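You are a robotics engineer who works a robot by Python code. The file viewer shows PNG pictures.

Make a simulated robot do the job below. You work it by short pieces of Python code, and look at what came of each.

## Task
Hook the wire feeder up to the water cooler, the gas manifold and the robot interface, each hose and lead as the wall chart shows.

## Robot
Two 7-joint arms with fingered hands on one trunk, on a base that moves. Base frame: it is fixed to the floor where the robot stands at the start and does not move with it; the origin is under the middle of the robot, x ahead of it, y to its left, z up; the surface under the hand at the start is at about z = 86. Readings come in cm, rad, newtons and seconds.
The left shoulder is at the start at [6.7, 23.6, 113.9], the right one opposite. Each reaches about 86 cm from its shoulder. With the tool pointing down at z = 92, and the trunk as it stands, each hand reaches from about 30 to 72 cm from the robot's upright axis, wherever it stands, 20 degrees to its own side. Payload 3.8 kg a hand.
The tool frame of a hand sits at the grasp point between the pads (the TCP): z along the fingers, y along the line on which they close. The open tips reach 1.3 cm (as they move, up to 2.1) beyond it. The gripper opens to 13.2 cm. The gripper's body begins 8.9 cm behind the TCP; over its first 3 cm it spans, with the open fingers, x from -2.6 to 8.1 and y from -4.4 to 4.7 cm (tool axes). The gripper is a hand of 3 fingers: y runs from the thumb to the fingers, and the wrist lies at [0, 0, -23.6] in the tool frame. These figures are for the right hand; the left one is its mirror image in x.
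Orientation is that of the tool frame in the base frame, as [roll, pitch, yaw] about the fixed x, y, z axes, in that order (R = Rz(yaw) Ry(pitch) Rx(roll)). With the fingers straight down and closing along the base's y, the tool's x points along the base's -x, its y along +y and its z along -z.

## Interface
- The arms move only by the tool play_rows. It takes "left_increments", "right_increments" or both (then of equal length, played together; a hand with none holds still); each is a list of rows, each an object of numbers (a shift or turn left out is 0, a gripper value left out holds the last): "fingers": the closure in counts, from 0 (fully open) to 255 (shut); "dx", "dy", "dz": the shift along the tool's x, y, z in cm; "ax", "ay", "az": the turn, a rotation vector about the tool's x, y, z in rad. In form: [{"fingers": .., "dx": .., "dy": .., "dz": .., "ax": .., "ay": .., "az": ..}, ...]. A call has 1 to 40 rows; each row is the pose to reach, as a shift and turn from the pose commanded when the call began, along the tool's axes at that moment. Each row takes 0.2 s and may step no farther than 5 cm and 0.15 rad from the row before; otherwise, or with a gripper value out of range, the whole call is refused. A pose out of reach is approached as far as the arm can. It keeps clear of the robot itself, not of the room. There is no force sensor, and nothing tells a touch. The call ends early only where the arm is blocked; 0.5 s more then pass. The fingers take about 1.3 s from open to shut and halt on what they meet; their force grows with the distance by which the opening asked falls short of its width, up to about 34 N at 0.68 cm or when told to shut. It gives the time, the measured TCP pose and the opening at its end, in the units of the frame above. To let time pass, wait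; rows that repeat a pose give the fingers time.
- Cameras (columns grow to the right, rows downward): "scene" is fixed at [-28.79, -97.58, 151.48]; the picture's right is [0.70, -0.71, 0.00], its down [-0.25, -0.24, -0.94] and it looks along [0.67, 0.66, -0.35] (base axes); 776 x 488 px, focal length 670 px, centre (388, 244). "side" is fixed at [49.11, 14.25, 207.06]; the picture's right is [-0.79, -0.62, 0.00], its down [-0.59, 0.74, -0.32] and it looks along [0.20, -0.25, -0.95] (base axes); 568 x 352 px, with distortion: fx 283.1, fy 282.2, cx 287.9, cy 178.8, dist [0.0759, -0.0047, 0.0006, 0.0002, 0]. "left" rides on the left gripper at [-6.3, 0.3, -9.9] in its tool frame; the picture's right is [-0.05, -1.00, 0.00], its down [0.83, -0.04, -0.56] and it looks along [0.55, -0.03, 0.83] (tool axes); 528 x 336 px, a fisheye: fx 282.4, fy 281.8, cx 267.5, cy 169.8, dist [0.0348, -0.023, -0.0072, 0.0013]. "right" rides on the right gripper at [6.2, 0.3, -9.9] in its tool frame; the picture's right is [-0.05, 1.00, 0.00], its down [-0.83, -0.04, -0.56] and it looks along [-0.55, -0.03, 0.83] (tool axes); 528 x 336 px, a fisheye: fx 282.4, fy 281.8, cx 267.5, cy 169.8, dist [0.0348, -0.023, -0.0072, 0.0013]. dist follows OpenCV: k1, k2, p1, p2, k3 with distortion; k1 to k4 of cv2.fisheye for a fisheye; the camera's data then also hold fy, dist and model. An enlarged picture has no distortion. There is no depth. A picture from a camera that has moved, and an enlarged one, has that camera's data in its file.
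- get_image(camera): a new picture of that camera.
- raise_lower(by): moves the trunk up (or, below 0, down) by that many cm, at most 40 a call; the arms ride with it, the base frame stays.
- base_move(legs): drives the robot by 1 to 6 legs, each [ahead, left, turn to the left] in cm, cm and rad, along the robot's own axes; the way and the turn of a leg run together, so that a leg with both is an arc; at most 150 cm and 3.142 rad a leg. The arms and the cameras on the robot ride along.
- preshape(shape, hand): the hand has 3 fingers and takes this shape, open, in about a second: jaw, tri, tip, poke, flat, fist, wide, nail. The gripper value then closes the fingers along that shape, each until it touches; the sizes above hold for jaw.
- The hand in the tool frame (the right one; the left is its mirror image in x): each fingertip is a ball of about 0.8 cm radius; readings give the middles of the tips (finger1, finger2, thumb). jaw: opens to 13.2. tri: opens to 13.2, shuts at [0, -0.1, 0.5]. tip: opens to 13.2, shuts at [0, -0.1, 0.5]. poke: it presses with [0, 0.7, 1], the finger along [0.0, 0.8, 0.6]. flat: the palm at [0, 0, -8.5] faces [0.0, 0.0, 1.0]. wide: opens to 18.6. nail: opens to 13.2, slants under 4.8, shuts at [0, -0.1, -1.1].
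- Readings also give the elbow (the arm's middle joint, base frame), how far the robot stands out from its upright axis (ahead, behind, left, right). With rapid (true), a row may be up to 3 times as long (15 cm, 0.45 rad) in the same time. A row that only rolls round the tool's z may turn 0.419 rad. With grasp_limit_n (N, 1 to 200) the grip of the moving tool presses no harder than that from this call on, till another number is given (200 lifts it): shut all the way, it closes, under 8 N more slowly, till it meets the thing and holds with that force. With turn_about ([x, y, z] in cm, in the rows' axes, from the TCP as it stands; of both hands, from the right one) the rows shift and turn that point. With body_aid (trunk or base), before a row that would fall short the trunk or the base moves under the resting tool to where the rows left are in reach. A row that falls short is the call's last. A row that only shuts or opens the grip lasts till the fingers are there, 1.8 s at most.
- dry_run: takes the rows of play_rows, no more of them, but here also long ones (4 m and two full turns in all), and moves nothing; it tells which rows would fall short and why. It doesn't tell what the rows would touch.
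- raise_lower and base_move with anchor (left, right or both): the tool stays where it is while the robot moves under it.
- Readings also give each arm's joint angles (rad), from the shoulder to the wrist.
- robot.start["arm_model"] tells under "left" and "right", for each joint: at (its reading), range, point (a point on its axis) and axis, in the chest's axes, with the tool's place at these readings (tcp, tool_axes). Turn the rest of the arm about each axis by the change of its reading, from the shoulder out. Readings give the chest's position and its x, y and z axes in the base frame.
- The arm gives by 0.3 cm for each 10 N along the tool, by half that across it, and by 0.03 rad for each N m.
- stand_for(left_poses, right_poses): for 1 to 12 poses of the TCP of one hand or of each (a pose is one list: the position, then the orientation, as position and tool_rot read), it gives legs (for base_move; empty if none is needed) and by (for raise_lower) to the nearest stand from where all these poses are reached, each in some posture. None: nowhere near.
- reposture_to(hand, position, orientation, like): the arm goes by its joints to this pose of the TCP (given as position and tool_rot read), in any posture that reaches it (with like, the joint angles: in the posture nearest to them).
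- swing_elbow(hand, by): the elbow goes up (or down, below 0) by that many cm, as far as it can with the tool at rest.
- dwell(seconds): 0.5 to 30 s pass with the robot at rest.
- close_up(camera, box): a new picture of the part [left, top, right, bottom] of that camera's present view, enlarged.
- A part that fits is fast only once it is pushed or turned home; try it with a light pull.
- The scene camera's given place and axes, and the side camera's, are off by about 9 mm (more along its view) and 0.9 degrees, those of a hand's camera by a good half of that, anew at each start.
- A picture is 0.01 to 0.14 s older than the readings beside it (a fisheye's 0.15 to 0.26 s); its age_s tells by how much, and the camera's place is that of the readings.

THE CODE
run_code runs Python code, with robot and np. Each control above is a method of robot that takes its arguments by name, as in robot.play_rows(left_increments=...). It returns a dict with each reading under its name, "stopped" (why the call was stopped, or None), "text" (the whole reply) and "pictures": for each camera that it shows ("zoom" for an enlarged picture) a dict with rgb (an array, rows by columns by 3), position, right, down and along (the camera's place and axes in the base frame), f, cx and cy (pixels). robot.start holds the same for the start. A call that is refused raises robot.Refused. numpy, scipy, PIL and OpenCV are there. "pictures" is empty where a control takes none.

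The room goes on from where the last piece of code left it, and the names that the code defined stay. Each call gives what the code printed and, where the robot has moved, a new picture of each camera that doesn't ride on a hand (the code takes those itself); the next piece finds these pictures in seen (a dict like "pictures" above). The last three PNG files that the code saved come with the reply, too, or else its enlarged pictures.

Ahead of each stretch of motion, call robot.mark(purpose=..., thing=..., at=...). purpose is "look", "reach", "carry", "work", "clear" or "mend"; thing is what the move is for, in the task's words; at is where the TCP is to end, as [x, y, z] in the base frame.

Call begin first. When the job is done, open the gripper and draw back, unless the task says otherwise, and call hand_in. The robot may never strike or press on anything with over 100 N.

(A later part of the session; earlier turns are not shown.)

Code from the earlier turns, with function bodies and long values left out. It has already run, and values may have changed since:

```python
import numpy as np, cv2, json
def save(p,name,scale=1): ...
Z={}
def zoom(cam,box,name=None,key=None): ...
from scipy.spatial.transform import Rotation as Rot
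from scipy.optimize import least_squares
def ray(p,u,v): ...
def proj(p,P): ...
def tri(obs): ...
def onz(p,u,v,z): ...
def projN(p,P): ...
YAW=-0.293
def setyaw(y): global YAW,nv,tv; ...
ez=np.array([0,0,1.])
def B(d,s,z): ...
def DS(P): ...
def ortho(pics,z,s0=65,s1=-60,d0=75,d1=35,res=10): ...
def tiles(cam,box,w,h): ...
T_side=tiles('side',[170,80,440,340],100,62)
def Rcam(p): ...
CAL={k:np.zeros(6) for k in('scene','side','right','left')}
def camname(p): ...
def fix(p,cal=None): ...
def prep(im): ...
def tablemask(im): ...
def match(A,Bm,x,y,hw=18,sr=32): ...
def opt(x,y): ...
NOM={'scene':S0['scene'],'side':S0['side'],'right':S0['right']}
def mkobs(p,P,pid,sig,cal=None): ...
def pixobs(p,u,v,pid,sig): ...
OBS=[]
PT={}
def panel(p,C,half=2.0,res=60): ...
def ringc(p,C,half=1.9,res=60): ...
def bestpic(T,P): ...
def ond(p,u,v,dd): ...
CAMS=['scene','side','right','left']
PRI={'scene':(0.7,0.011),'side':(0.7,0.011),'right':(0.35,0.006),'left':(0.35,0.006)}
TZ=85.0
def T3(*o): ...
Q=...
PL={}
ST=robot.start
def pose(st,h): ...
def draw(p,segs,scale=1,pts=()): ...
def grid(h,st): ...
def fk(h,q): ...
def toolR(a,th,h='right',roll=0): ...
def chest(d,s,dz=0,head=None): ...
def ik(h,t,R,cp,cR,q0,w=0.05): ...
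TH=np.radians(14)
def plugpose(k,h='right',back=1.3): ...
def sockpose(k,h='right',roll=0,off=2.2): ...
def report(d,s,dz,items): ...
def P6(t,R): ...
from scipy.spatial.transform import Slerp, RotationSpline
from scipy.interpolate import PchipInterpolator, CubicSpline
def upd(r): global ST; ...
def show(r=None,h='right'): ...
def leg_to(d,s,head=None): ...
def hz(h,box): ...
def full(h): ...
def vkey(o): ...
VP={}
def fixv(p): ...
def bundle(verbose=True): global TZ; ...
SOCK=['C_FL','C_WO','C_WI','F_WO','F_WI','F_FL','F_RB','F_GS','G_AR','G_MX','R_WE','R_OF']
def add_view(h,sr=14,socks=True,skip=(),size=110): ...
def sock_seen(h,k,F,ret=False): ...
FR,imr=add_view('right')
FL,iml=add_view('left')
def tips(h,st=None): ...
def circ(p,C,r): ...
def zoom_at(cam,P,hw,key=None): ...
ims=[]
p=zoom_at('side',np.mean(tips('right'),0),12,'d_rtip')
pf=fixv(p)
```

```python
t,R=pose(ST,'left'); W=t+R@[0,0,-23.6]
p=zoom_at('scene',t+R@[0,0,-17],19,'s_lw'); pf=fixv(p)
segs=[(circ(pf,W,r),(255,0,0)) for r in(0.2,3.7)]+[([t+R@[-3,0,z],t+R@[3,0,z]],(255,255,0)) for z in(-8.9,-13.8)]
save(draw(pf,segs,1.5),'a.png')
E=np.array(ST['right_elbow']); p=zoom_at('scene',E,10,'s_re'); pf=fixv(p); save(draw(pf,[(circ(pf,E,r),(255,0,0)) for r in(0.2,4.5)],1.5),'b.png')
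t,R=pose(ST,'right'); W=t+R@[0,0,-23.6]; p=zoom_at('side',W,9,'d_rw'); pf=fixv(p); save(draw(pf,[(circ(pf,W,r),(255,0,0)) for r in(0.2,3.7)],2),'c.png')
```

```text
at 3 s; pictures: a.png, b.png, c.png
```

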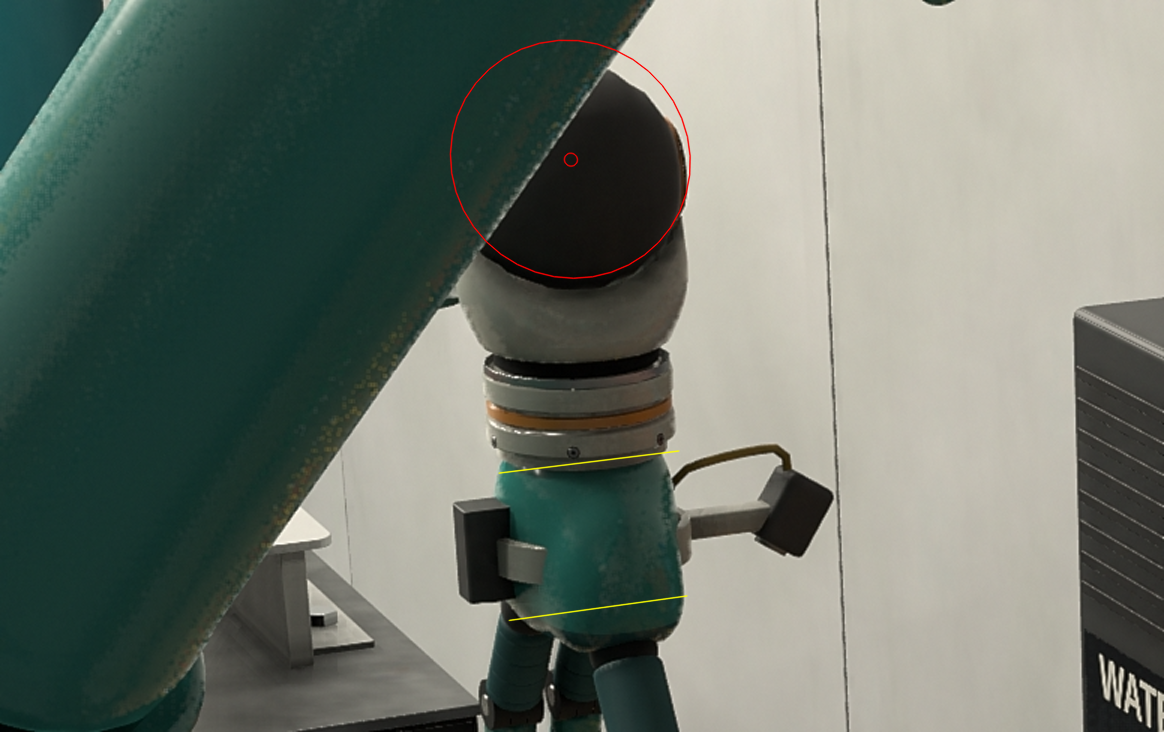

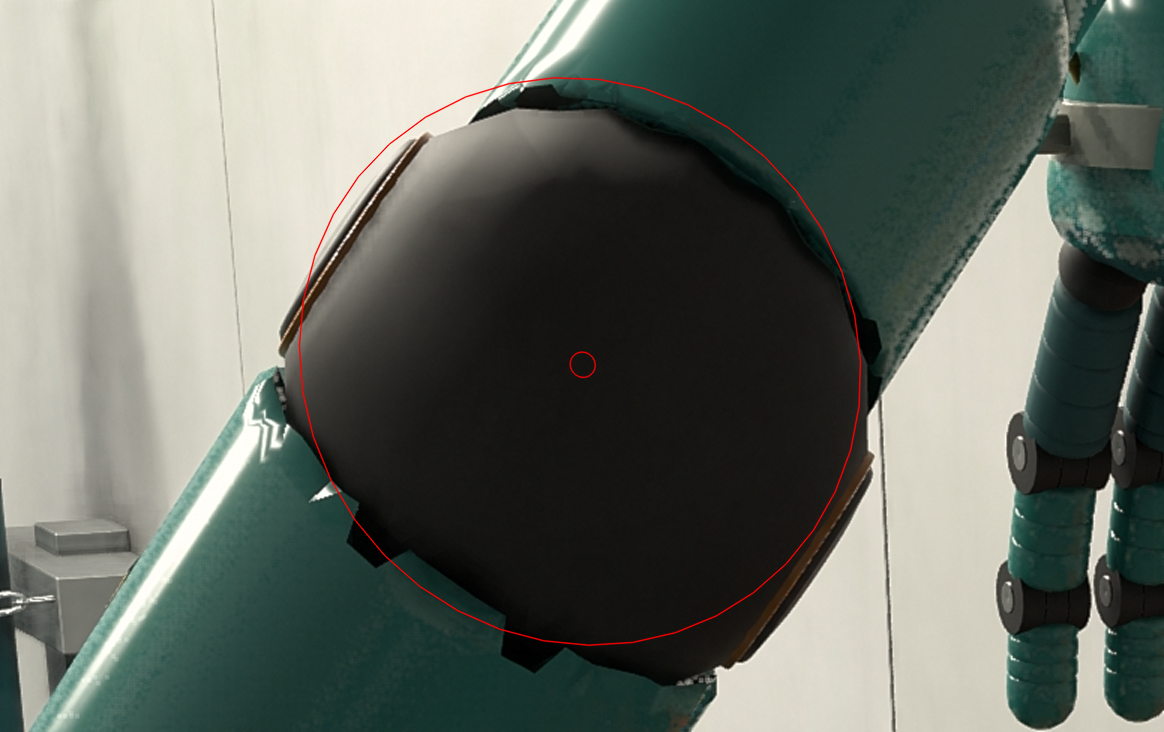

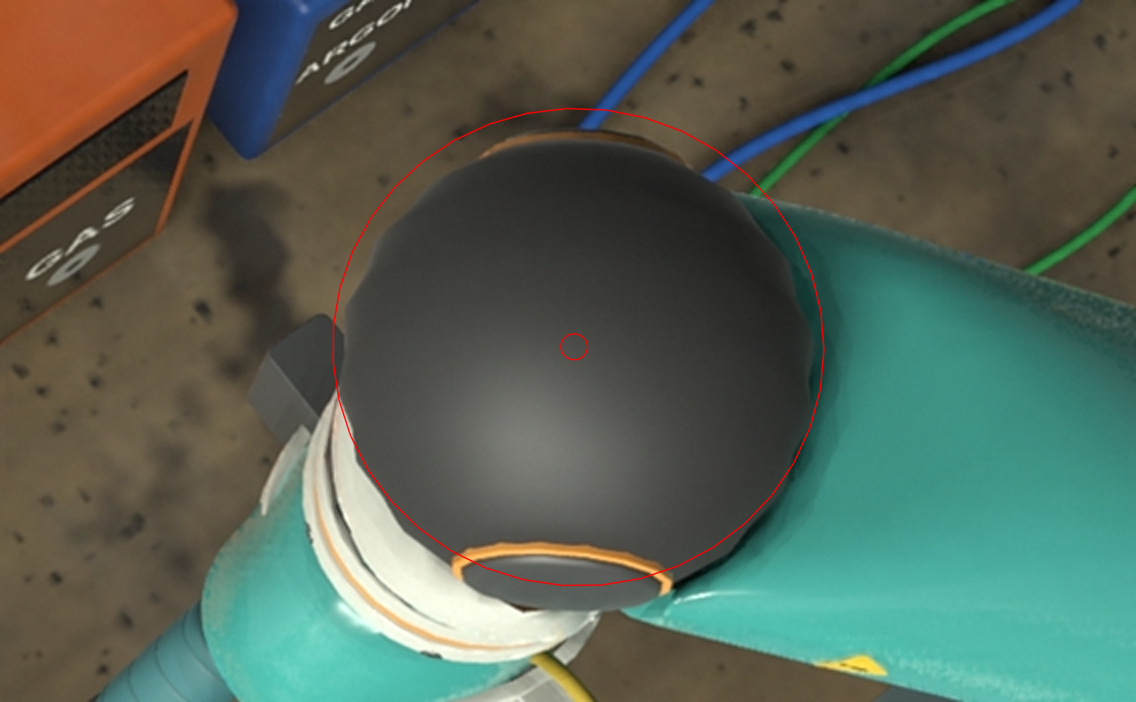

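```python
import inspect
ANCH={}
def bundle(verbose=True):
    global TZ
    import scipy.sparse as sp, scipy.sparse.linalg as spl
    cnt={}
    for o in OBS: cnt[o[4]]=cnt.get(o[4],0)+1
    ids=sorted(k for k in cnt if cnt[k]>1 or k in ANCH); ix={k:i for i,k in enumerate(ids)}
    ob=[o for o in OBS if o[4] in ix]; vk=sorted({vkey(o) for o in ob}); vx={k:i for i,k in enumerate(vk)}
    ci=np.array([CAMS.index(o[0]) for o in ob]); vi=np.array([vx[vkey(o)] for o in ob]); P0=np.array([o[1] for o in ob]); R0_=np.array([o[2] for o in ob]); D=np.array([o[3] for o in ob]); pi=np.array([ix[o[4]] for o in ob]); sg=np.array([o[5] for o in ob])
    E1=np.cross(D,[0,1,0.]); E1/=np.linalg.norm(E1,axis=1)[:,None]; E2=np.cross(D,E1)
    ist=np.where([k[0]=='t' for k in ids])[0]; n=len(ob); nvw=len(vk); o2=25+6*nvw
    pr=np.concatenate([[PRI[c][0]]*3+[PRI[c][1]]*3 for c in CAMS]+[[1e3]]+[([1e-4]*3+[1e-6]*3 if k[0] in('scene','side') else [0.04]*3+[0.001]*3) for k in vk])
    mu=np.zeros(o2); mu[24]=85.6; pidx=np.arange(o2)
    for k,(P,s) in ANCH.items():
        if k in ix: pidx=np.concatenate([pidx,o2+3*ix[k]+np.arange(3)]); mu=np.concatenate([mu,P]); pr=np.concatenate([pr,[s]*3])
    def robs(c,X):
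        v=np.einsum('nji,nj->ni',R0_,X-P0)-c[:,:3]; v=Rot.from_rotvec(c[:,3:]).inv().apply(v); v/=np.linalg.norm(v,axis=1)[:,None]
        return np.concatenate([(v*E1).sum(1)/sg,(v*E2).sum(1)/sg])
    x=np.concatenate([np.concatenate([CAL[c] for c in CAMS]),[TZ]]+[VP.get(k,np.zeros(6)) for k in vk]+[PT[k] for k in ids])
    ar=np.arange(2*n); t2=lambda a:np.concatenate([a,a])
    for it in range(7):
        c=x[:24].reshape(4,6)[ci]+x[25:o2].reshape(-1,6)[vi]; XX=x[o2:].reshape(-1,3); X=XX[pi]; r=robs(c,X)
        e=np.hypot(r[:n],r[n:]); w=t2(1/np.sqrt(1+(e/2)**2)) if it>2 else np.ones(2*n)
        I,Jc,V=[],[],[]
        for a in range(6):
            cc=c.copy(); cc[:,a]+=1e-6; d=(robs(cc,X)-r)/1e-6*w
            I+=[ar,ar]; Jc+=[t2(6*ci+a),t2(25+6*vi+a)]; V+=[d,d]
        for a in range(3):
            X2=X.copy(); X2[:,a]+=1e-5; I.append(ar); Jc.append(t2(o2+3*pi+a)); V.append((robs(c,X2)-r)/1e-5*w)
        m=len(ist); rr=2*n+np.arange(m); I+=[rr,rr]; Jc+=[o2+3*ist+2,np.full(m,24)]; V+=[np.full(m,200.),np.full(m,-200.)]
        I.append(2*n+m+np.arange(len(pidx))); Jc.append(pidx); V.append(1/pr)
        J=sp.csr_matrix((np.concatenate(V),(np.concatenate(I),np.concatenate(Jc))),shape=(2*n+m+len(pidx),len(x)))
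        rf=np.concatenate([r*w,(XX[ist,2]-x[24])*200,(x[pidx]-mu)/pr]); H=(J.T@J).tocsc(); lu=spl.splu(H); x=x-lu.solve(J.T@rf)
    sd=np.sqrt(np.diag(lu.solve(np.eye(len(x),25))[:25]))
    for i,cn in enumerate(CAMS):
        CAL[cn]=x[6*i:6*i+6].copy()
        if verbose: print(cn,CAL[cn].round(4).tolist(),'sd',sd[6*i:6*i+6].round(4).tolist())
    TZ=x[24]
    for k in vk: 
        VP[k]=x[25+6*vx[k]:31+6*vx[k]].copy()
        if verbose==2 and k[0] in('left','right'): print('  view',k[0],VP[k].round(4).tolist(),'n',(vi==vx[k]).sum(),'med',np.median(e[vi==vx[k]]).round(2))
    for k in ids: PT[k]=x[o2+3*ix[k]:o2+3+3*ix[k]].copy()
    a=PT['F_WO']-PT['F_GS']; setyaw(np.arctan2(-a[0],a[1]))
    if verbose: print('table',TZ.round(3),sd[24].round(3),'yaw',round(YAW,4),'F_WO',DS(PT['F_WO']).round(2),'C_WI',DS(PT['C_WI']).round(2))
def anchor(name,P,s,obs):
    ANCH[name]=(np.array(P),s); PT[name]=np.array(P)
    for p,u,v,sc,sig in obs:
        OBS.append(pixobs(p,(u+.5)/sc-.5,(v+.5)/sc-.5,name,sig/np.linalg.norm(P-p['position'])))
tr,tl=tips('right'),tips('left')
anchor('aR0',tr[0],.06,[(Z['tip_right'],380,368,1.5,.04),(FR,842,242,2,.06),(Z['d_rtip'],414,553,2,.1)])
anchor('aR1',tr[1],.06,[(Z['tip_right'],516,358,1.5,.04),(FR,821,325,2,.08),(Z['d_rtip'],346,462,2,.1)])
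anchor('aR2',tr[2],.06,[(Z['tip_right'],852,505,1.5,.04),(FR,222,311,2,.06)])
anchor('aL0',tl[0],.06,[(Z['tip_left'],539,301,1.5,.04),(FL,240,939-672,2,.06)])
anchor('aL1',tl[1],.06,[(Z['tip_left'],398,324,1.5,.04),(FL,259,1018-672,2,.08)])
anchor('aL2',tl[2],.06,[(Z['tip_left'],782,608,1.5,.04),(FL,838,1005-672,2,.06)])
anchor('aE',E,.08,[(Z['s_re'],577,401,1.5,.06)])
anchor('aW',W,.06,[(Z['d_rw'],575,371,2,.06)])
bundle(2)
for k in ANCH: print(k,(PT[k]-ANCH[k][0]).round(2))
for k in SOCK: print(k,DS(PT[k]).round(2))
for k,(a,b) in Q.items():
    (A,e1),(Bq,e2)=T3(*a),T3(*b); v=DS(A)-DS(Bq); L=np.linalg.norm(v); PL[k]=(A,Bq)
    print(k,DS(A).round(2),DS(Bq).round(2),'L %.2f az %.1f pitch %.1f'%(L,np.degrees(np.arctan2(v[1],v[0])),np.degrees(np.arcsin(v[2]/L))))
```

```text
scene [-0.0565, -0.3931, -0.461, 0.005, -0.0063, -0.009] sd [0.1649, 0.0555, 0.1771, 0.0003, 0.0012, 0.0007]
side [-0.1918, -0.1004, -0.6225, -0.0102, -0.0042, 0.0043] sd [0.1002, 0.1032, 0.1131, 0.0009, 0.001, 0.0012]
right [0.0579, 0.4691, -0.4129, -0.0067, 0.0023, -0.0058] sd [0.051, 0.0523, 0.0555, 0.001, 0.001, 0.0013]
left [-0.2896, -0.1842, -0.9879, -0.0082, 0.0026, 0.0045] sd [0.0668, 0.0702, 0.057, 0.0024, 0.0015, 0.0015]
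  view left [-0.0038, -0.0024, -0.0129, -0.0002, 0.0001, 0.0001] n 52 med 0.51
  view right [-0.0244, -0.0373, 0.0134, 0.0006, 0.0002, 0.0002] n 221 med 0.34
  view right [0.0251, 0.0435, -0.0188, -0.0008, -0.0001, -0.0003] n 195 med 0.35
table 85.943 0.055 yaw -0.2819 F_WO [67.34 26.7  90.93] C_WI [68.46 37.8  90.95]
aR0 [ 0.06  0.   -0.02]
aR1 [-0.01  0.04 -0.01]
aR2 [-0.03  0.02 -0.06]
aL0 [-0.04  0.02 -0.01]
aL1 [ 0.04 -0.06 -0.02]
aL2 [-0.05 -0.    0.03]
aE [ 0.01 -0.    0.05]
aW [-0.01 -0.01  0.  ]
C_FL [68.46 53.83 90.96]
C_WO [68.43 45.78 90.96]
C_WI [68.46 37.8  90.95]
F_WO [67.34 26.7  90.93]
F_WI [67.34 19.18 90.93]
F_FL [67.34 11.67 90.93]
F_RB [67.34  4.16 90.94]
F_GS [67.34 -3.36 90.93]
G_AR [ 67.58 -16.25  90.96]
G_MX [ 67.57 -23.27  90.95]
R_WE [ 67.57 -37.8   90.95]
R_OF [ 67.57 -46.81  90.94]
b1 [ 55.72 -14.48  87.34] [ 56.36 -20.96  86.76] L 6.54 az 95.6 pitch 5.1
b2 [ 60.14 -14.12  86.88] [ 60.61 -20.69  86.84] L 6.58 az 94.1 pitch 0.4
g1 [46.71 -3.5  86.53] [47.41 -8.35 86.69] L 4.90 az 98.3 pitch -2.0
g2 [50.75 -2.82 86.52] [51.37 -7.72 86.66] L 4.94 az 97.2 pitch -1.6
y1 [57.5  14.02 86.67] [58.12 18.53 86.76] L 4.55 az -97.9 pitch -1.0
y2 [61.48 13.42 86.71] [62.09 17.99 86.67] L 4.61 az -97.6 pitch 0.5
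k1 [44.04 39.81 88.03] [46.22 33.89 86.44] L 6.51 az 110.2 pitch 14.1
k2 [48.45 41.08 87.18] [50.25 35.07 86.66] L 6.30 az 106.7 pitch 4.8
r1 [54.85 46.46 86.87] [54.1  40.14 86.7 ] L 6.37 az 83.3 pitch 1.5
r2 [58.69 46.07 86.81] [58.09 39.75 86.73] L 6.34 az 84.6 pitch 0.8
at 3 s; pictures: none, as the robot has not moved
```

```python
def ease(u): return u*u*(3-2*u)
def path(start,wps,n=None,vmax=4.0,wmax=0.135,nmin=3):
    "smooth poses from start through waypoints [(t,R)]"
    ts=np.array([start[0]]+[w[0] for w in wps]); Rs=Rot.from_matrix(np.array([start[1]]+[w[1] for w in wps]))
    seg=[max(np.linalg.norm(ts[i+1]-ts[i])/vmax,(Rs[i].inv()*Rs[i+1]).magnitude()/wmax,1e-3) for i in range(len(wps))]
    k=np.concatenate([[0],np.cumsum(seg)]); tot=k[-1]; k/=tot
    loc=np.array([DS(t) for t in ts]); fp=PchipInterpolator(k,loc) if len(wps)>1 else (lambda u:loc[0]+u*(loc[1]-loc[0])); fr=Slerp(k,Rs)
    def prof(u,a=0.25):
        v=1/(1-a); return v*u*u/(2*a) if u<a else (1-v*(1-u)**2/(2*a) if u>1-a else v*(u-a/2))
    N=n or max(nmin,int(np.ceil(tot/0.75)))
    while True:
        us=[min(1,max(0,prof((i+1)/N))) for i in range(N)]; out=[(B(*fp(u)),fr(u).as_matrix()) for u in us]
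        al=[start]+out
        if n or all(np.linalg.norm(al[i+1][0]-al[i][0])<4.8 and Rot.from_matrix(al[i][1].T@al[i+1][1]).magnitude()<0.145 for i in range(N)): return out
        N+=1
def rows(start,poses,fing=None):
    out=[]
    for i,(t,R) in enumerate(poses):
        d=start[1].T@(t-start[0]); a=Rot.from_matrix(start[1].T@R).as_rotvec()
        r=dict(dx=float(d[0]),dy=float(d[1]),dz=float(d[2]),ax=float(a[0]),ay=float(a[1]),az=float(a[2]))
        if fing is not None:
            f=fing[i] if hasattr(fing,'__len__') else fing
            if f is not None: r['fingers']=float(f)
        out.append(r)
    return out
def ramp(a,b,N,u0=0.0,u1=0.8): return [a+(b-a)*min(1,max(0,((i+1)/N-u0)/(u1-u0))) for i in range(N)]
def fl(v): return [float(x) for x in v]
def err(h,t,R):
    a,b=pose(ST,h); return DS(a-t).round(2).tolist(),DS(Rot.from_matrix(b@R.T).as_rotvec()).round(4).tolist()
def plugaxis(k):
    A,Bq=PL[k]; return (A-Bq)/np.linalg.norm(A-Bq)
tg,Rg=plugpose('r2',back=1.45); Rg=toolR(plugaxis('r2'),TH)
pre=(tg-Rg[:,2]*6,Rg)
sR,sL=pose(ST,'right'),pose(ST,'left')
pr_=path(sR,[pre]); N=len(pr_)
Lpark=(B(47,63,101),toolR(-tv,TH,'left'))
pl_=path(sL,[Lpark],n=N-2); pl_+=[pl_[-1]]*2
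rr=rows(sR,pr_,ramp(0,207,N)); rl=rows(sL,pl_,ramp(0,214,N))
print(N); print(robot.dry_run(left_increments=rl,right_increments=rr)['text'])
```

```text
17
every row is in reach
left fingertips at the last pose, as now bent (base frame): [[55.8, 50.4, 100.2], [55.2, 48.2, 100.8], [69.8, 45.2, 100.6]]
right fingertips at the last pose, as now bent (base frame): [[59.5, 23.7, 92.7], [60.4, 25.9, 93.3], [73.8, 19.3, 93.0]]
at 3 s; pictures: scene, side
```

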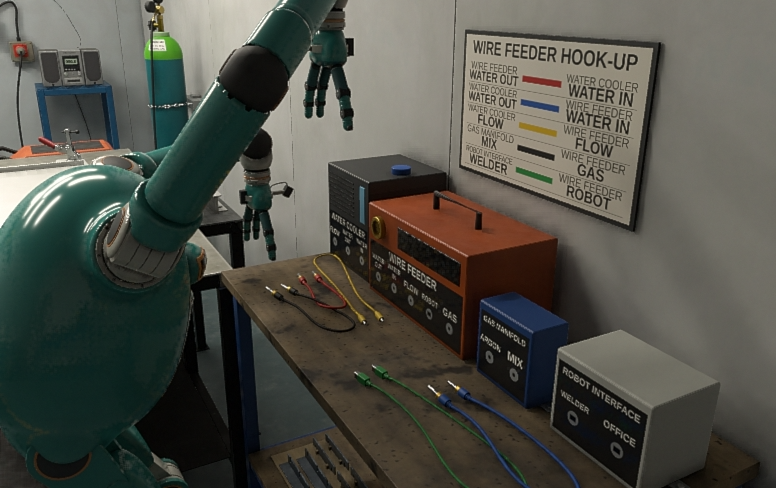

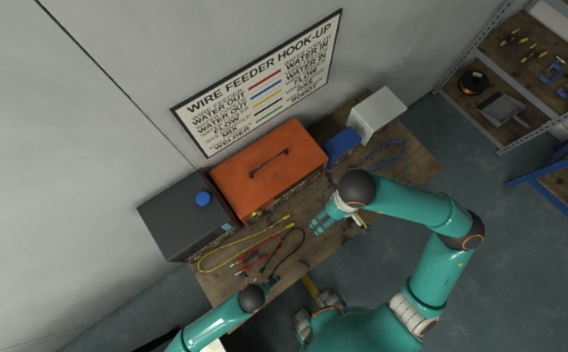

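```python
robot.mark(purpose='reach',thing='red hose',at=fl(tg))
r=upd(robot.play_rows(left_increments=rl,right_increments=rr)); show(r,'right'); show(r,'left'); print(err('right',*pre),err('left',*Lpark), r['chest position'])
FR,imr=add_view('right'); FL,iml=add_view('left'); bundle(2)
save(np.vstack([cv2.resize(FR['rgb'],None,fx=2,fy=2,interpolation=cv2.INTER_CUBIC),cv2.resize(FL['rgb'],None,fx=2,fy=2,interpolation=cv2.INTER_CUBIC)]),'a.png')
p=zoom_at('scene',pose(ST,'right')[0]+[0,0,1],14,'s1'); pf=fixv(p); save(draw(pf,[(circ(pf,C,0.8),(255,0,0)) for C in tips('right')],1.5),'b.png')
```

```text
t=6.6 right stopped: None DS [57.91 39.71 93.56] gap 2.43 q [ 2.17  0.49 -1.66  1.39 -1.17  1.07  1.36] elbow [ 46.   7. 123.] tips [[1.21, 2.01, 0.54], [-1.25, 2.02, 0.47], [-0.04, -2.03, 0.4]]
t=6.6 left stopped: None DS [ 47.12  62.94 101.  ] gap 1.98 q [ 1.32  1.89 -0.82  2.02 -1.03  1.44  0.54] elbow [ 20.  82. 123.] tips [[-1.24, 1.69, 0.46], [1.19, 1.69, 0.48], [-0.01, -1.86, 0.48]]
([-0.18, 0.04, 0.12], [0.0005, -0.0006, -0.0028]) ([0.12, -0.06, 0.0], [-0.0027, 0.0045, -0.0015]) [17.93, 23.82, 113.18]
right view: specks 3 sockets ['C_FL', 'C_WI']
left view: specks 126 sockets ['C_FL', 'F_WI', 'F_FL']
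scene [-0.1004, -0.4077, -0.455, 0.0051, -0.006, -0.0092] sd [0.1336, 0.0515, 0.1279, 0.0003, 0.0009, 0.0006]
side [-0.2229, -0.0524, -0.6093, -0.0098, -0.0038, 0.0044] sd [0.0951, 0.0993, 0.0732, 0.0008, 0.0009, 0.0009]
right [0.0896, 0.4227, -0.4832, -0.0074, 0.0021, -0.005] sd [0.0393, 0.0437, 0.0432, 0.0009, 0.0009, 0.001]
left [-0.1891, -0.2367, -1.0315, -0.0079, 0.0024, 0.0046] sd [0.0446, 0.0442, 0.0415, 0.0009, 0.0011, 0.0011]
  view left [-0.057, 0.0478, -0.0004, -0.001, -0.0005, 0.0001] n 52 med 0.54
  view left [0.0545, -0.0509, -0.0131, 0.0007, 0.0006, 0.0] n 129 med 0.37
  view right [-0.0367, -0.0267, 0.0486, 0.0006, -0.0001, -0.0005] n 221 med 0.36
  view right [-0.0041, 0.0552, 0.0224, -0.0009, -0.0002, -0.0009] n 195 med 0.36
  view right [0.042, -0.023, -0.0774, 0.0001, 0.0004, 0.0012] n 5 med 0.64
table 85.976 0.039 yaw -0.2821 F_WO [67.33 26.7  90.96] C_WI [68.47 37.84 90.98]
at 7 s; pictures: scene, side, a.png, b.png
```

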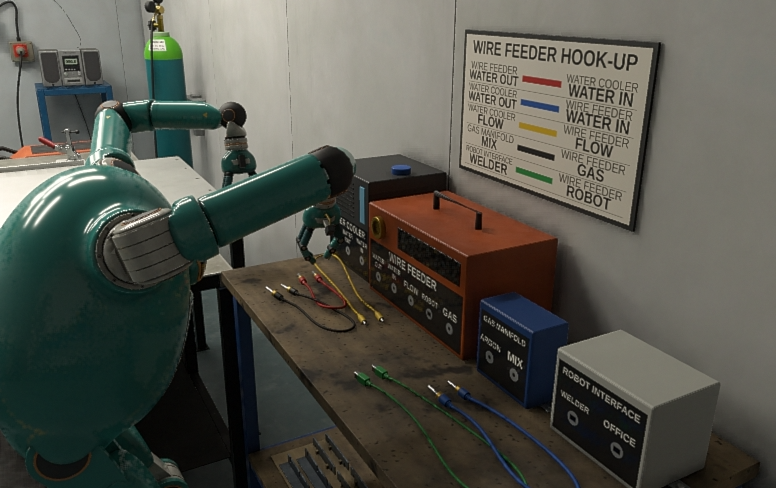

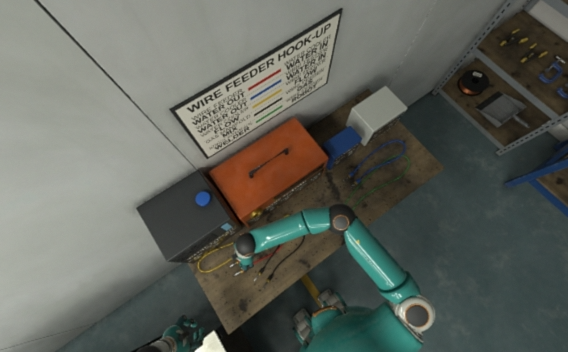

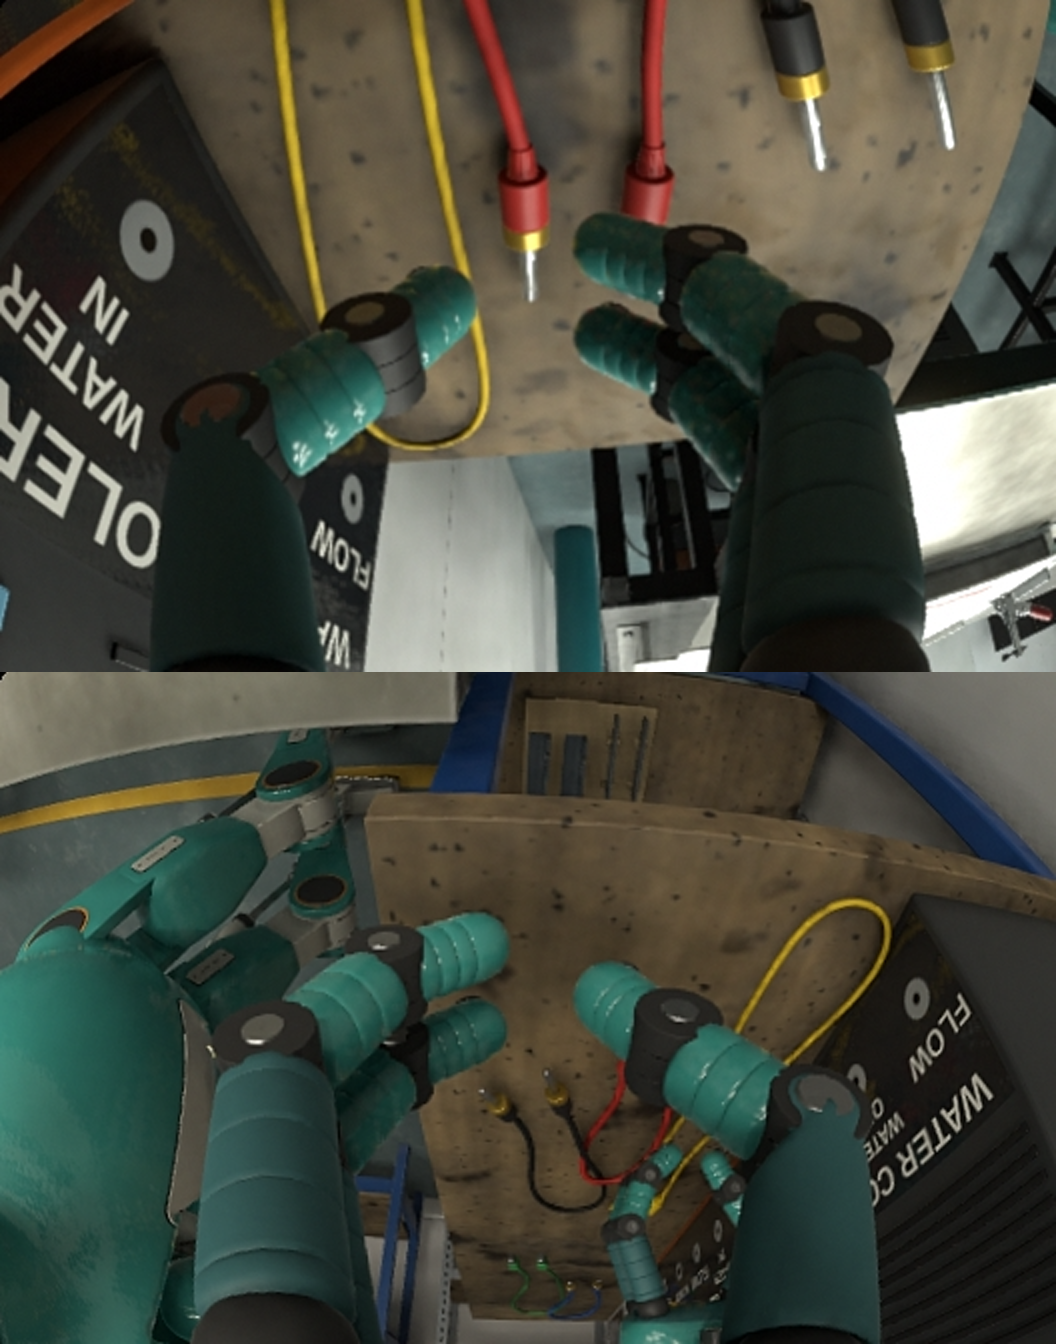

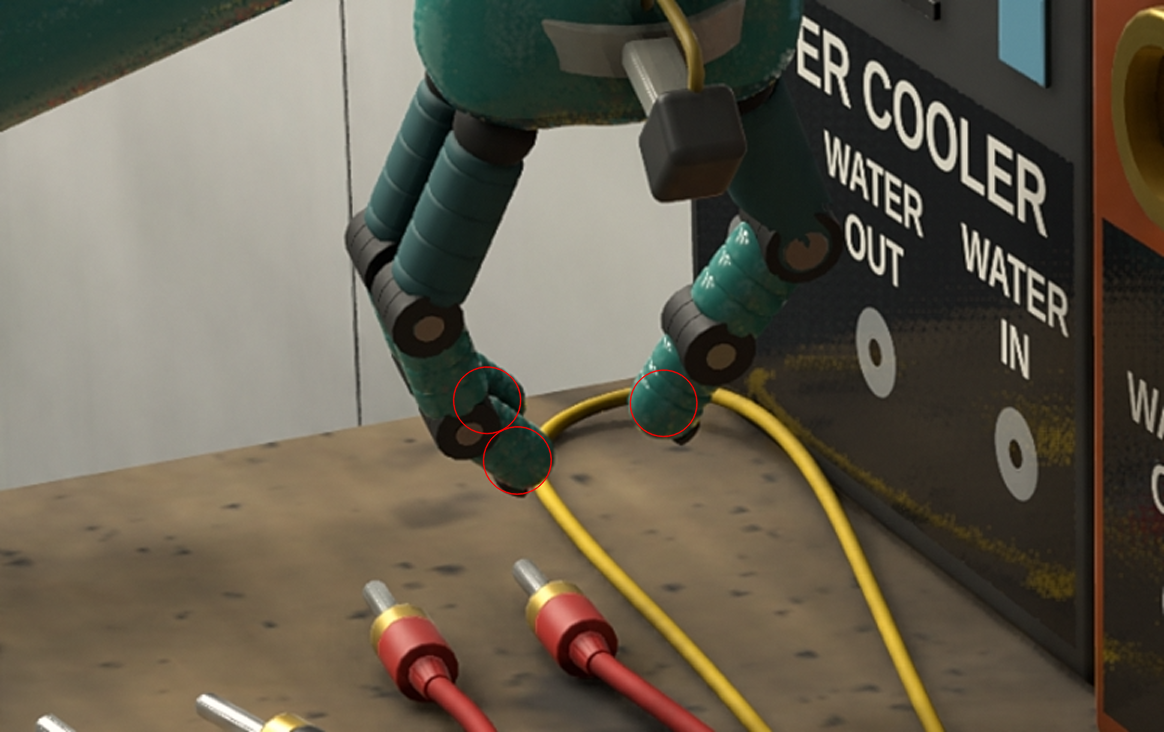

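```python
MODEL={'hose':[(0.0,0.275,2.8,0.275),(2.8,0.83,3.75,0.83),(3.75,0.83,5.5,0.83),(5.5,0.46,6.35,0.37)],
       'yel':[(0.0,0.26,0.95,0.26),(0.95,0.64,3.65,0.64),(3.65,0.4,4.55,0.33)]}
def plugsegs(p,T,a,kind,col=(0,255,255)):
    v=T-a*3-p['position']; e1=np.cross(a,v); e1/=np.linalg.norm(e1); e2=np.cross(a,e1); s=[]
    for u0,r0,u1,r1 in MODEL[kind]:
        for sg in(1,-1): s.append(([T-a*u0+sg*r0*e1,T-a*u1+sg*r1*e1],col))
        for u,r in((u0,r0),(u1,r1)): s.append(([T-a*u+r*(np.cos(w)*e1+np.sin(w)*e2) for w in np.linspace(0,2*np.pi,40)],col))
    return s
for k,(a,b) in Q.items(): PL[k]=(T3(*a)[0],T3(*b)[0])
T,a=PL['r2'][0],plugaxis('r2')
p=zoom_at('right',T-a*3.2,4.5,'r1z'); pf=fixv(p); save(np.hstack([draw(pf,[],2),draw(pf,plugsegs(pf,T,a,'hose'),2)]),'a.png')
p=zoom_at('scene',T-a*3.2,6,'s1z'); pf=fixv(p); save(draw(pf,plugsegs(pf,T,a,'hose'),1.5),'b.png')
```

```text
at 7 s; pictures: b.png
```

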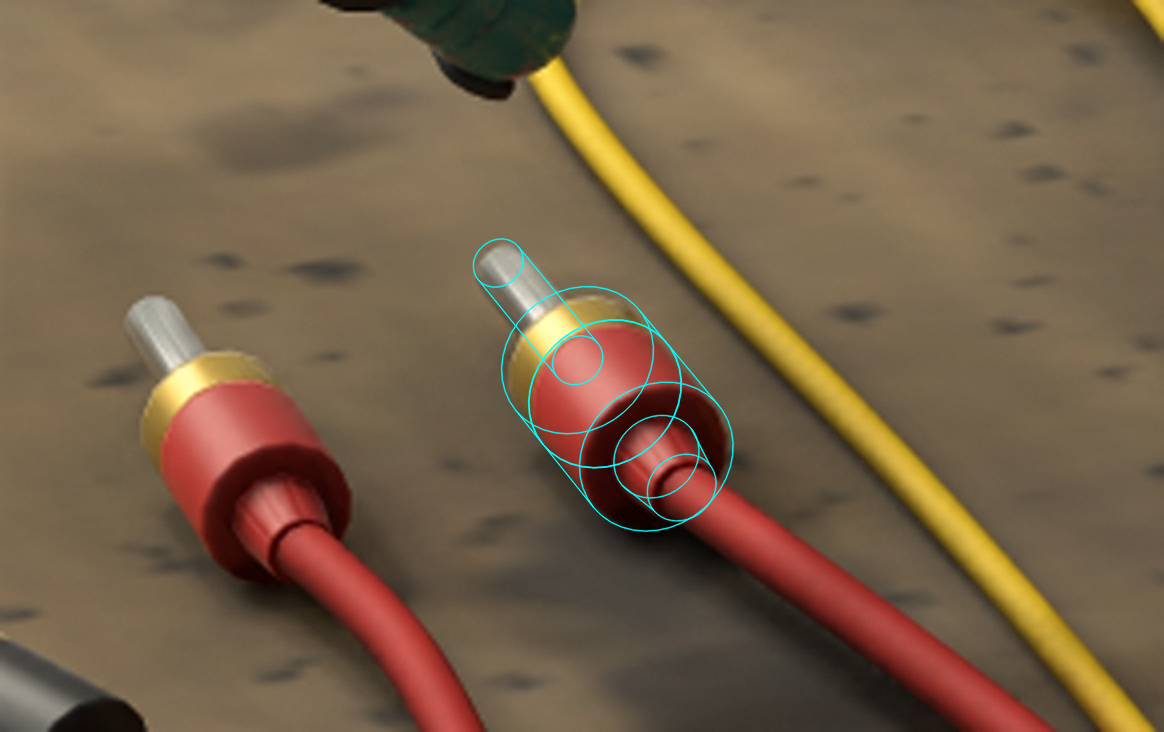

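View /workdir/runs/start0/a.png

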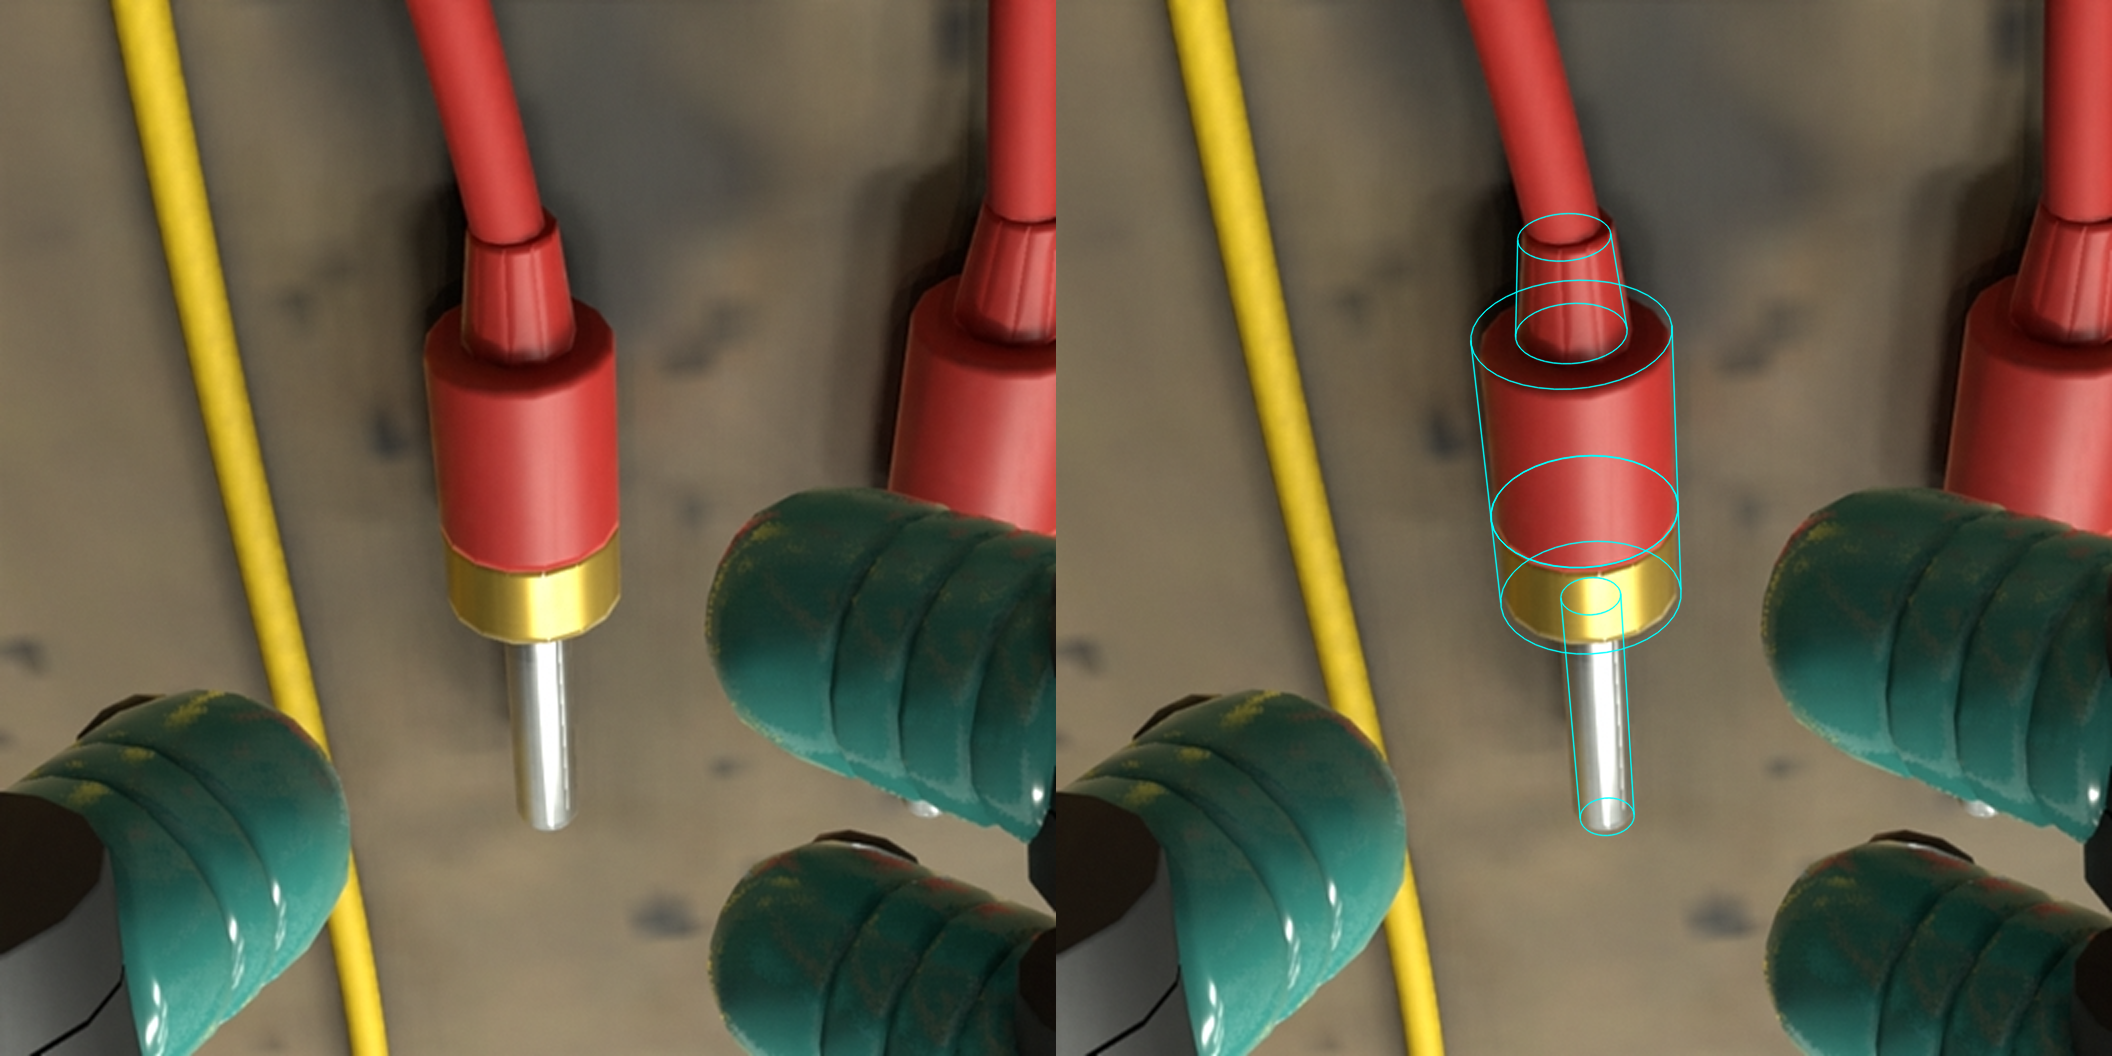

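```python
MODEL['hose']=[(0.0,0.27,2.87,0.27),(2.87,0.8,3.72,0.8),(3.72,0.8,5.46,0.8),(5.46,0.47,6.35,0.37)]
def grasp_pose(T,a,u,th,h='right',roll=0.0,clear=0.92):
    R=toolR(a,th,h,roll); sx=1 if h=='right' else -1
    low=min((R@np.array(v))[2] for v in([sx*1.21,1.7,0.5],[-sx*1.23,1.7,0.5],[0,-1.75,0.45]))
    t=T-a*u; up=R@[0,0,-1.]; l=np.cross(ez,a); up=np.cross(a,l); up=Rot.from_rotvec(a*roll).apply(up/np.linalg.norm(up))
    t=t+up*(TZ+clear-low-t[2])/up[2]
    return t,R
T,a=PL['r2'][0],plugaxis('r2')
tg,Rg=grasp_pose(T,a,4.8,np.radians(13),roll=np.radians(2),clear=0.88)
print(DS(tg),[DS(tg+Rg@np.array(v)).round(2) for v in ST['right_fingertips']],TZ)
s=pose(ST,'right'); ps=path(s,[(tg,Rg)],n=6)
rr=rows(s,ps+[ps[-1]]*2,[210]*7+[255])
robot.mark(purpose='reach',thing='red hose',at=fl(tg))
r=upd(robot.play_rows(right_increments=rr,grasp_limit_n=22)); show(); print(err('right',tg,Rg))
def look(h,T,a,kind,cams=('hand','scene'),hw=4.5,name='a.png',extra=None):
    ims=[]; ps=[]
    for c in cams:
        cc=h if c=='hand' else c
        p=zoom_at(cc,T-a*3.0,hw*(1.5 if cc in('scene','side') else 1)); pf=fixv(p); ps.append(p)
        im=draw(pf,plugsegs(pf,T,a,kind)+(extra(pf) if extra else []),760/p['rgb'].shape[0])
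        if im.shape[1]>800: x0=(im.shape[1]-800)//2; im=im[:,x0:x0+800]
        ims.append(im[:759])
    save(np.hstack(ims),name); return ps
ps=look('right',T,a,'hose')
```

```text
[58.25805173 41.25570409 87.56934979] [array([56.13, 40.41, 86.83]), array([56.37, 42.77, 87.48]), array([60.28, 41.2 , 87.12])] 85.97571073043184
t=9.4 right stopped: None DS [58.1  41.09 87.82] gap 1.06 q [ 2.08  0.38 -1.68  1.26 -1.18  1.05  1.3 ] elbow [ 47.   9. 119.] tips [[1.25, 0.94, 0.61], [-1.17, 1.19, 0.44], [0.07, -1.7, 0.43]]
([-0.16, -0.17, 0.25], [-0.0036, 0.0039, 0.0034])
at 9 s; pictures: scene, side, a.png
```

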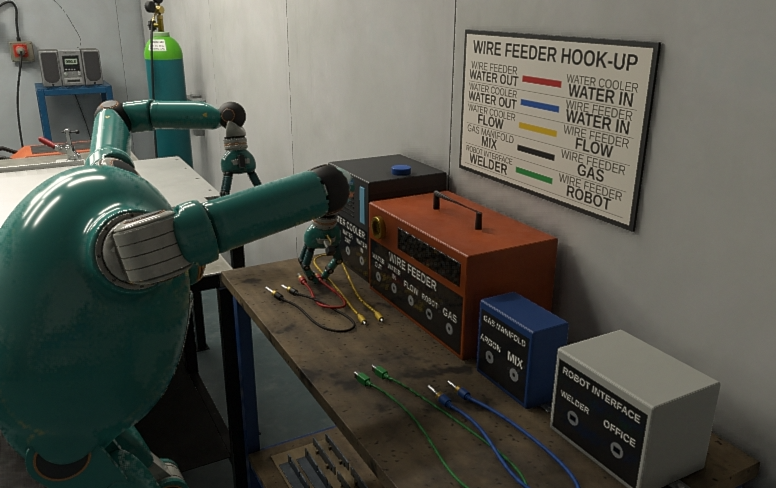

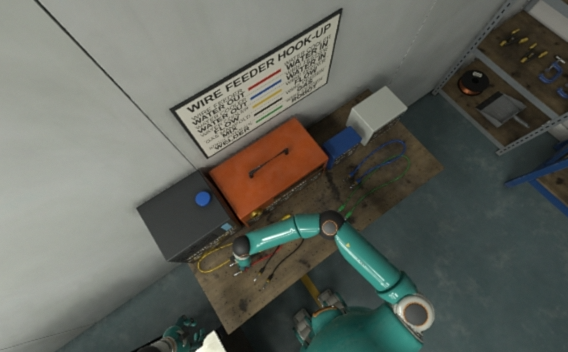

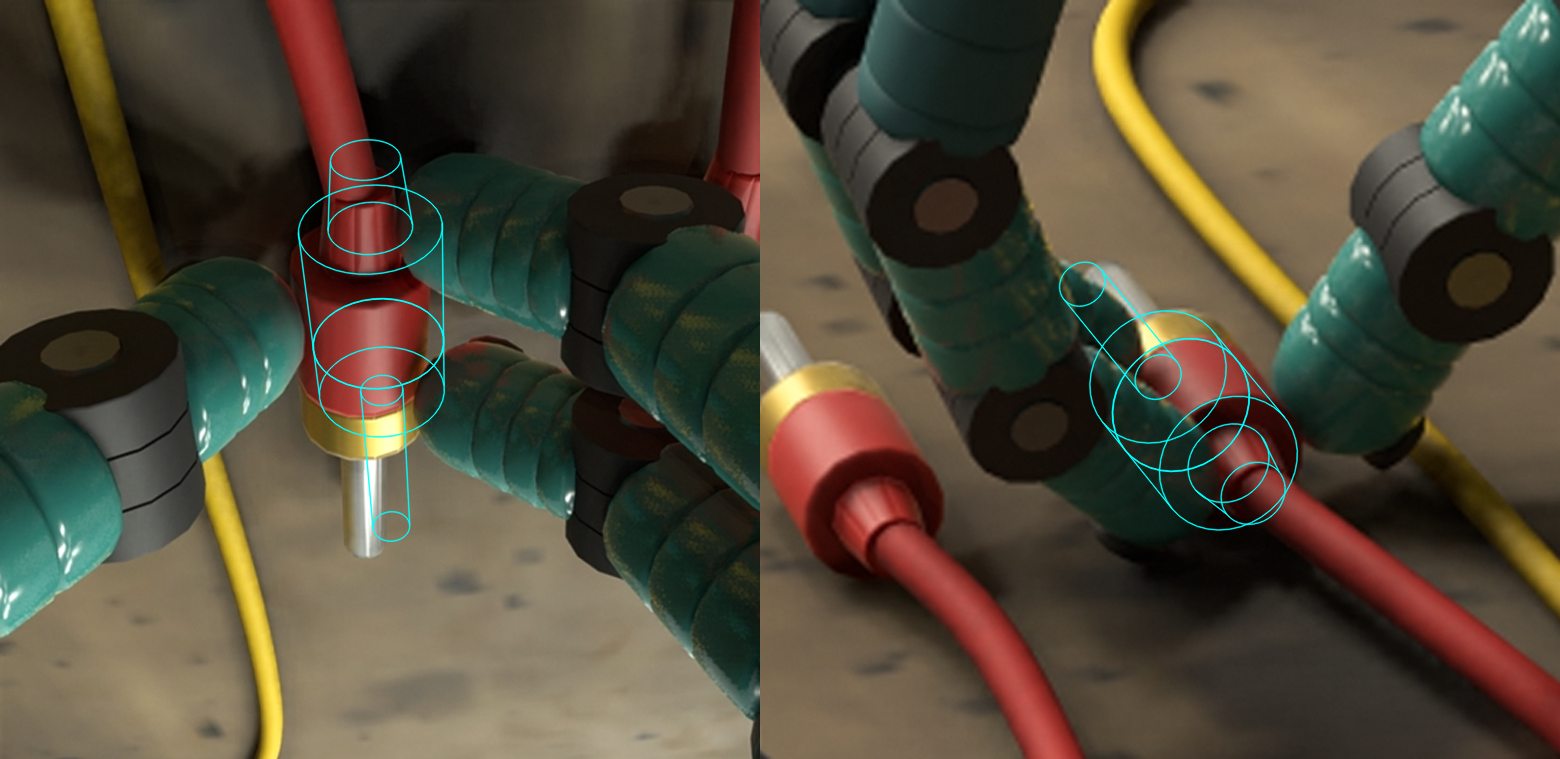

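```python
import time
from scipy.ndimage import map_coordinates, gaussian_filter1d
def occluded(P,o,T,a,kind,eps=0.04):
    lam=np.linspace(0.06,6,120); d=o-P; d/=np.linalg.norm(d,axis=1)[:,None]
    X=P[:,None]+d[:,None]*lam[None,:,None]; u=(T-X)@a; r=np.linalg.norm(X-T+u[...,None]*a,axis=2); occ=np.zeros(len(P),bool)
    for u0,r0,u1,r1 in MODEL[kind]: occ|=((u>u0+eps)&(u<u1-eps)&(r<r0+(r1-r0)*(u-u0)/(u1-u0)-eps)).any(1)
    last=MODEL[kind][-1][2]; occ|=((u>last)&(r<0.55)).any(1)
    return occ
def edge_pts(o,T,a,kind,spec=None):
    "spec: list of (type,u,r,angle)"; v=o-T; v=v-(v@a)*a; D=np.linalg.norm(v); e2=v/D; e1=np.cross(a,e2)
    if spec is None:
        M=MODEL[kind]; spec=[]
        for j,(u0,r0,u1,r1) in enumerate(M[:-1]):
            for u in np.arange(u0+0.2,u1-0.05,0.15):
                for sg in(1,-1): spec.append((0,u,r0,sg))
        for u,r in [(M[0][0]+0.03,M[0][1]*0.92)]+[(m[0],m[1]) for m in M[1:-1]]+[(M[-2][2],M[-2][3])]:
            for w in np.linspace(0,2*np.pi,28 if r>0.4 else 14,endpoint=False): spec.append((1,u,r,w))
        spec=np.array(spec)
    ty,u,r,w=spec.T; ang=np.where(ty==0,w*np.arccos(r/D),w)
    rad=np.cos(ang)[:,None]*e2+np.sin(ang)[:,None]*e1; P=T-u[:,None]*a+r[:,None]*rad
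    tan=np.where(ty[:,None]==0,a,np.cross(a,rad)); return P,tan,spec
def tealmask(im):
    f=cv2.GaussianBlur(im,(0,0),1.5).astype(float); R_,G_,B_=f[...,0],f[...,1],f[...,2]
    return ((G_>R_*1.12+2)&(B_>G_*0.62)&(B_<G_*1.2)).astype(np.uint8)
def fitplug(pics,T,a,kind,Ws=(0.35,0.25,0.15,0.1,0.07,0.05),sigT=0.5,siga=0.2,ptsfun=None):
    pfs=[fixv(p) for p in pics]; labs=[]
    for p in pics:
        im=(255*(p['rgb']/255.)**0.7).astype(np.uint8); labs.append(cv2.GaussianBlur(cv2.cvtColor(im,cv2.COLOR_RGB2LAB).astype(np.float32),(0,0),1.0))
    teal=[cv2.dilate(tealmask(p['rgb']),np.ones((7,7))) for p in pics]; T0,a0=T.copy(),a.copy()
    for W in Ws:
        data=[]
        for pf,lab,tm in zip(pfs,labs,teal):
            o=pf['position']; P,tan,spec=edge_pts(o,T,a,kind); uv=projN(pf,P); tt=projN(pf,P+0.01*tan)-uv; tt/=np.linalg.norm(tt,axis=1)[:,None]+1e-9; nn=tt[:,::-1]*[1,-1]
            sc=np.linalg.norm(projN(pf,T+0.1*np.array(pf['right']))-projN(pf,T))*10; H,Wd=tm.shape
            ok=~occluded(P,o,T,a,kind)&(uv[:,0]>3)&(uv[:,0]<Wd-4)&(uv[:,1]>3)&(uv[:,1]<H-4)
            ok[ok]&=tm[uv[ok,1].astype(int),uv[ok,0].astype(int)]==0
            s=np.arange(-W*sc-1,W*sc+1.01,0.5); q=uv[:,None]+nn[:,None]*s[None,:,None]
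            pr=np.stack([map_coordinates(lab[...,c],[q[...,1],q[...,0]],order=1,mode='nearest') for c in range(3)],-1)
            g=np.gradient(pr,axis=1); pin=(spec[:,2]<0.4)[:,None]
            g=np.sqrt(np.minimum(g[...,0]**2,np.where(pin,1.5,9))*0.3+g[...,1]**2+g[...,2]**2+0.01*g[...,0]**2)*np.exp(-0.5*(s/(W*sc))**2)
            j=g.argmax(1); st=g.max(1); ok&=(st>0.25)&(j>0)&(j<len(s)-1)
            data.append((pf,spec[ok],uv[ok]+nn[ok]*s[j[ok]][:,None],nn[ok],sc))
        l=np.cross(ez,a); l/=np.linalg.norm(l); up=np.cross(a,l)
        def unpack(x):
            aa=a+x[3]*l+x[4]*up; aa/=np.linalg.norm(aa); return T+x[:3],aa
        def res(x):
            TT,aa=unpack(x); out=[]
            for pf,spec,tg_,nn,sc in data:
                if len(spec): out.append(((projN(pf,edge_pts(pf['position'],TT,aa,kind,spec)[0])-tg_)*nn).sum(1)/sc/(W/4+0.005))
            return np.concatenate(out+[(TT-T0)/sigT,(aa-a0)/siga])
        r=least_squares(res,np.zeros(5),loss='cauchy',x_scale=[1,1,1,.3,.3]); T,a=unpack(r.x)
    return T,a,data
def overlay(pics,T,a,kind,data=None,name='a.png',extra=None,thin=False):
    ims=[]
    for i,p in enumerate(pics):
        pf=fixv(p); sc=760/p['rgb'].shape[0]; P,_,_=edge_pts(pf['position'],T,a,kind); P=P[~occluded(P,pf['position'],T,a,kind)]
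        im=draw(pf,(extra(pf) if extra else []),sc,[(x,(0,255,255)) for x in P])
        if im.shape[1]>800: x0=(im.shape[1]-800)//2; im=im[:,x0:x0+800]
        ims.append(im[:759])
    save(np.hstack(ims),name)
def inhand(h,T,a):
    t,R=pose(ST,h); return R.T@(T-t),R.T@a
def report_plug(h,T,a):
    Tl,al=inhand(h,T,a); v=DS(a)
    print('tip',DS(T).round(2),'az %.1f pitch %.1f'%(np.degrees(np.arctan2(v[1],v[0])),np.degrees(np.arcsin(v[2]))),'| in hand',Tl.round(2),'tilt %.1f yaw %.1f'%(np.degrees(np.arctan2(al[2],abs(al[0]))),np.degrees(np.arcsin(al[1]))))
    for v in ST[h+'_fingertips']:
        w=np.array(v)-Tl; u=-w@al; rr=w+u*al; print('   finger u %.2f lateral %.2f above %.2f'%(u,rr[1],-rr[2]),end='')
    print()
T1,a1,data=fitplug(ps,T+a*0.3+nv*0.25,Rot.from_rotvec(-0.05*ez).apply(a),'hose'); print([len(d[1]) for d in data]); report_plug('right',T1,a1); overlay(ps,T1,a1,'hose')
```

```text
[101, 53]
tip [59.13 46.6  86.64] az 82.1 pitch 0.1 | in hand [-5.16 -0.57  2.43] tilt 13.4 yaw -2.7
   finger u 6.72 lateral 1.19 above 0.27   finger u 4.42 lateral 1.55 above 0.97   finger u 5.49 lateral -1.39 above 0.73
at 9 s; pictures: a.png
```

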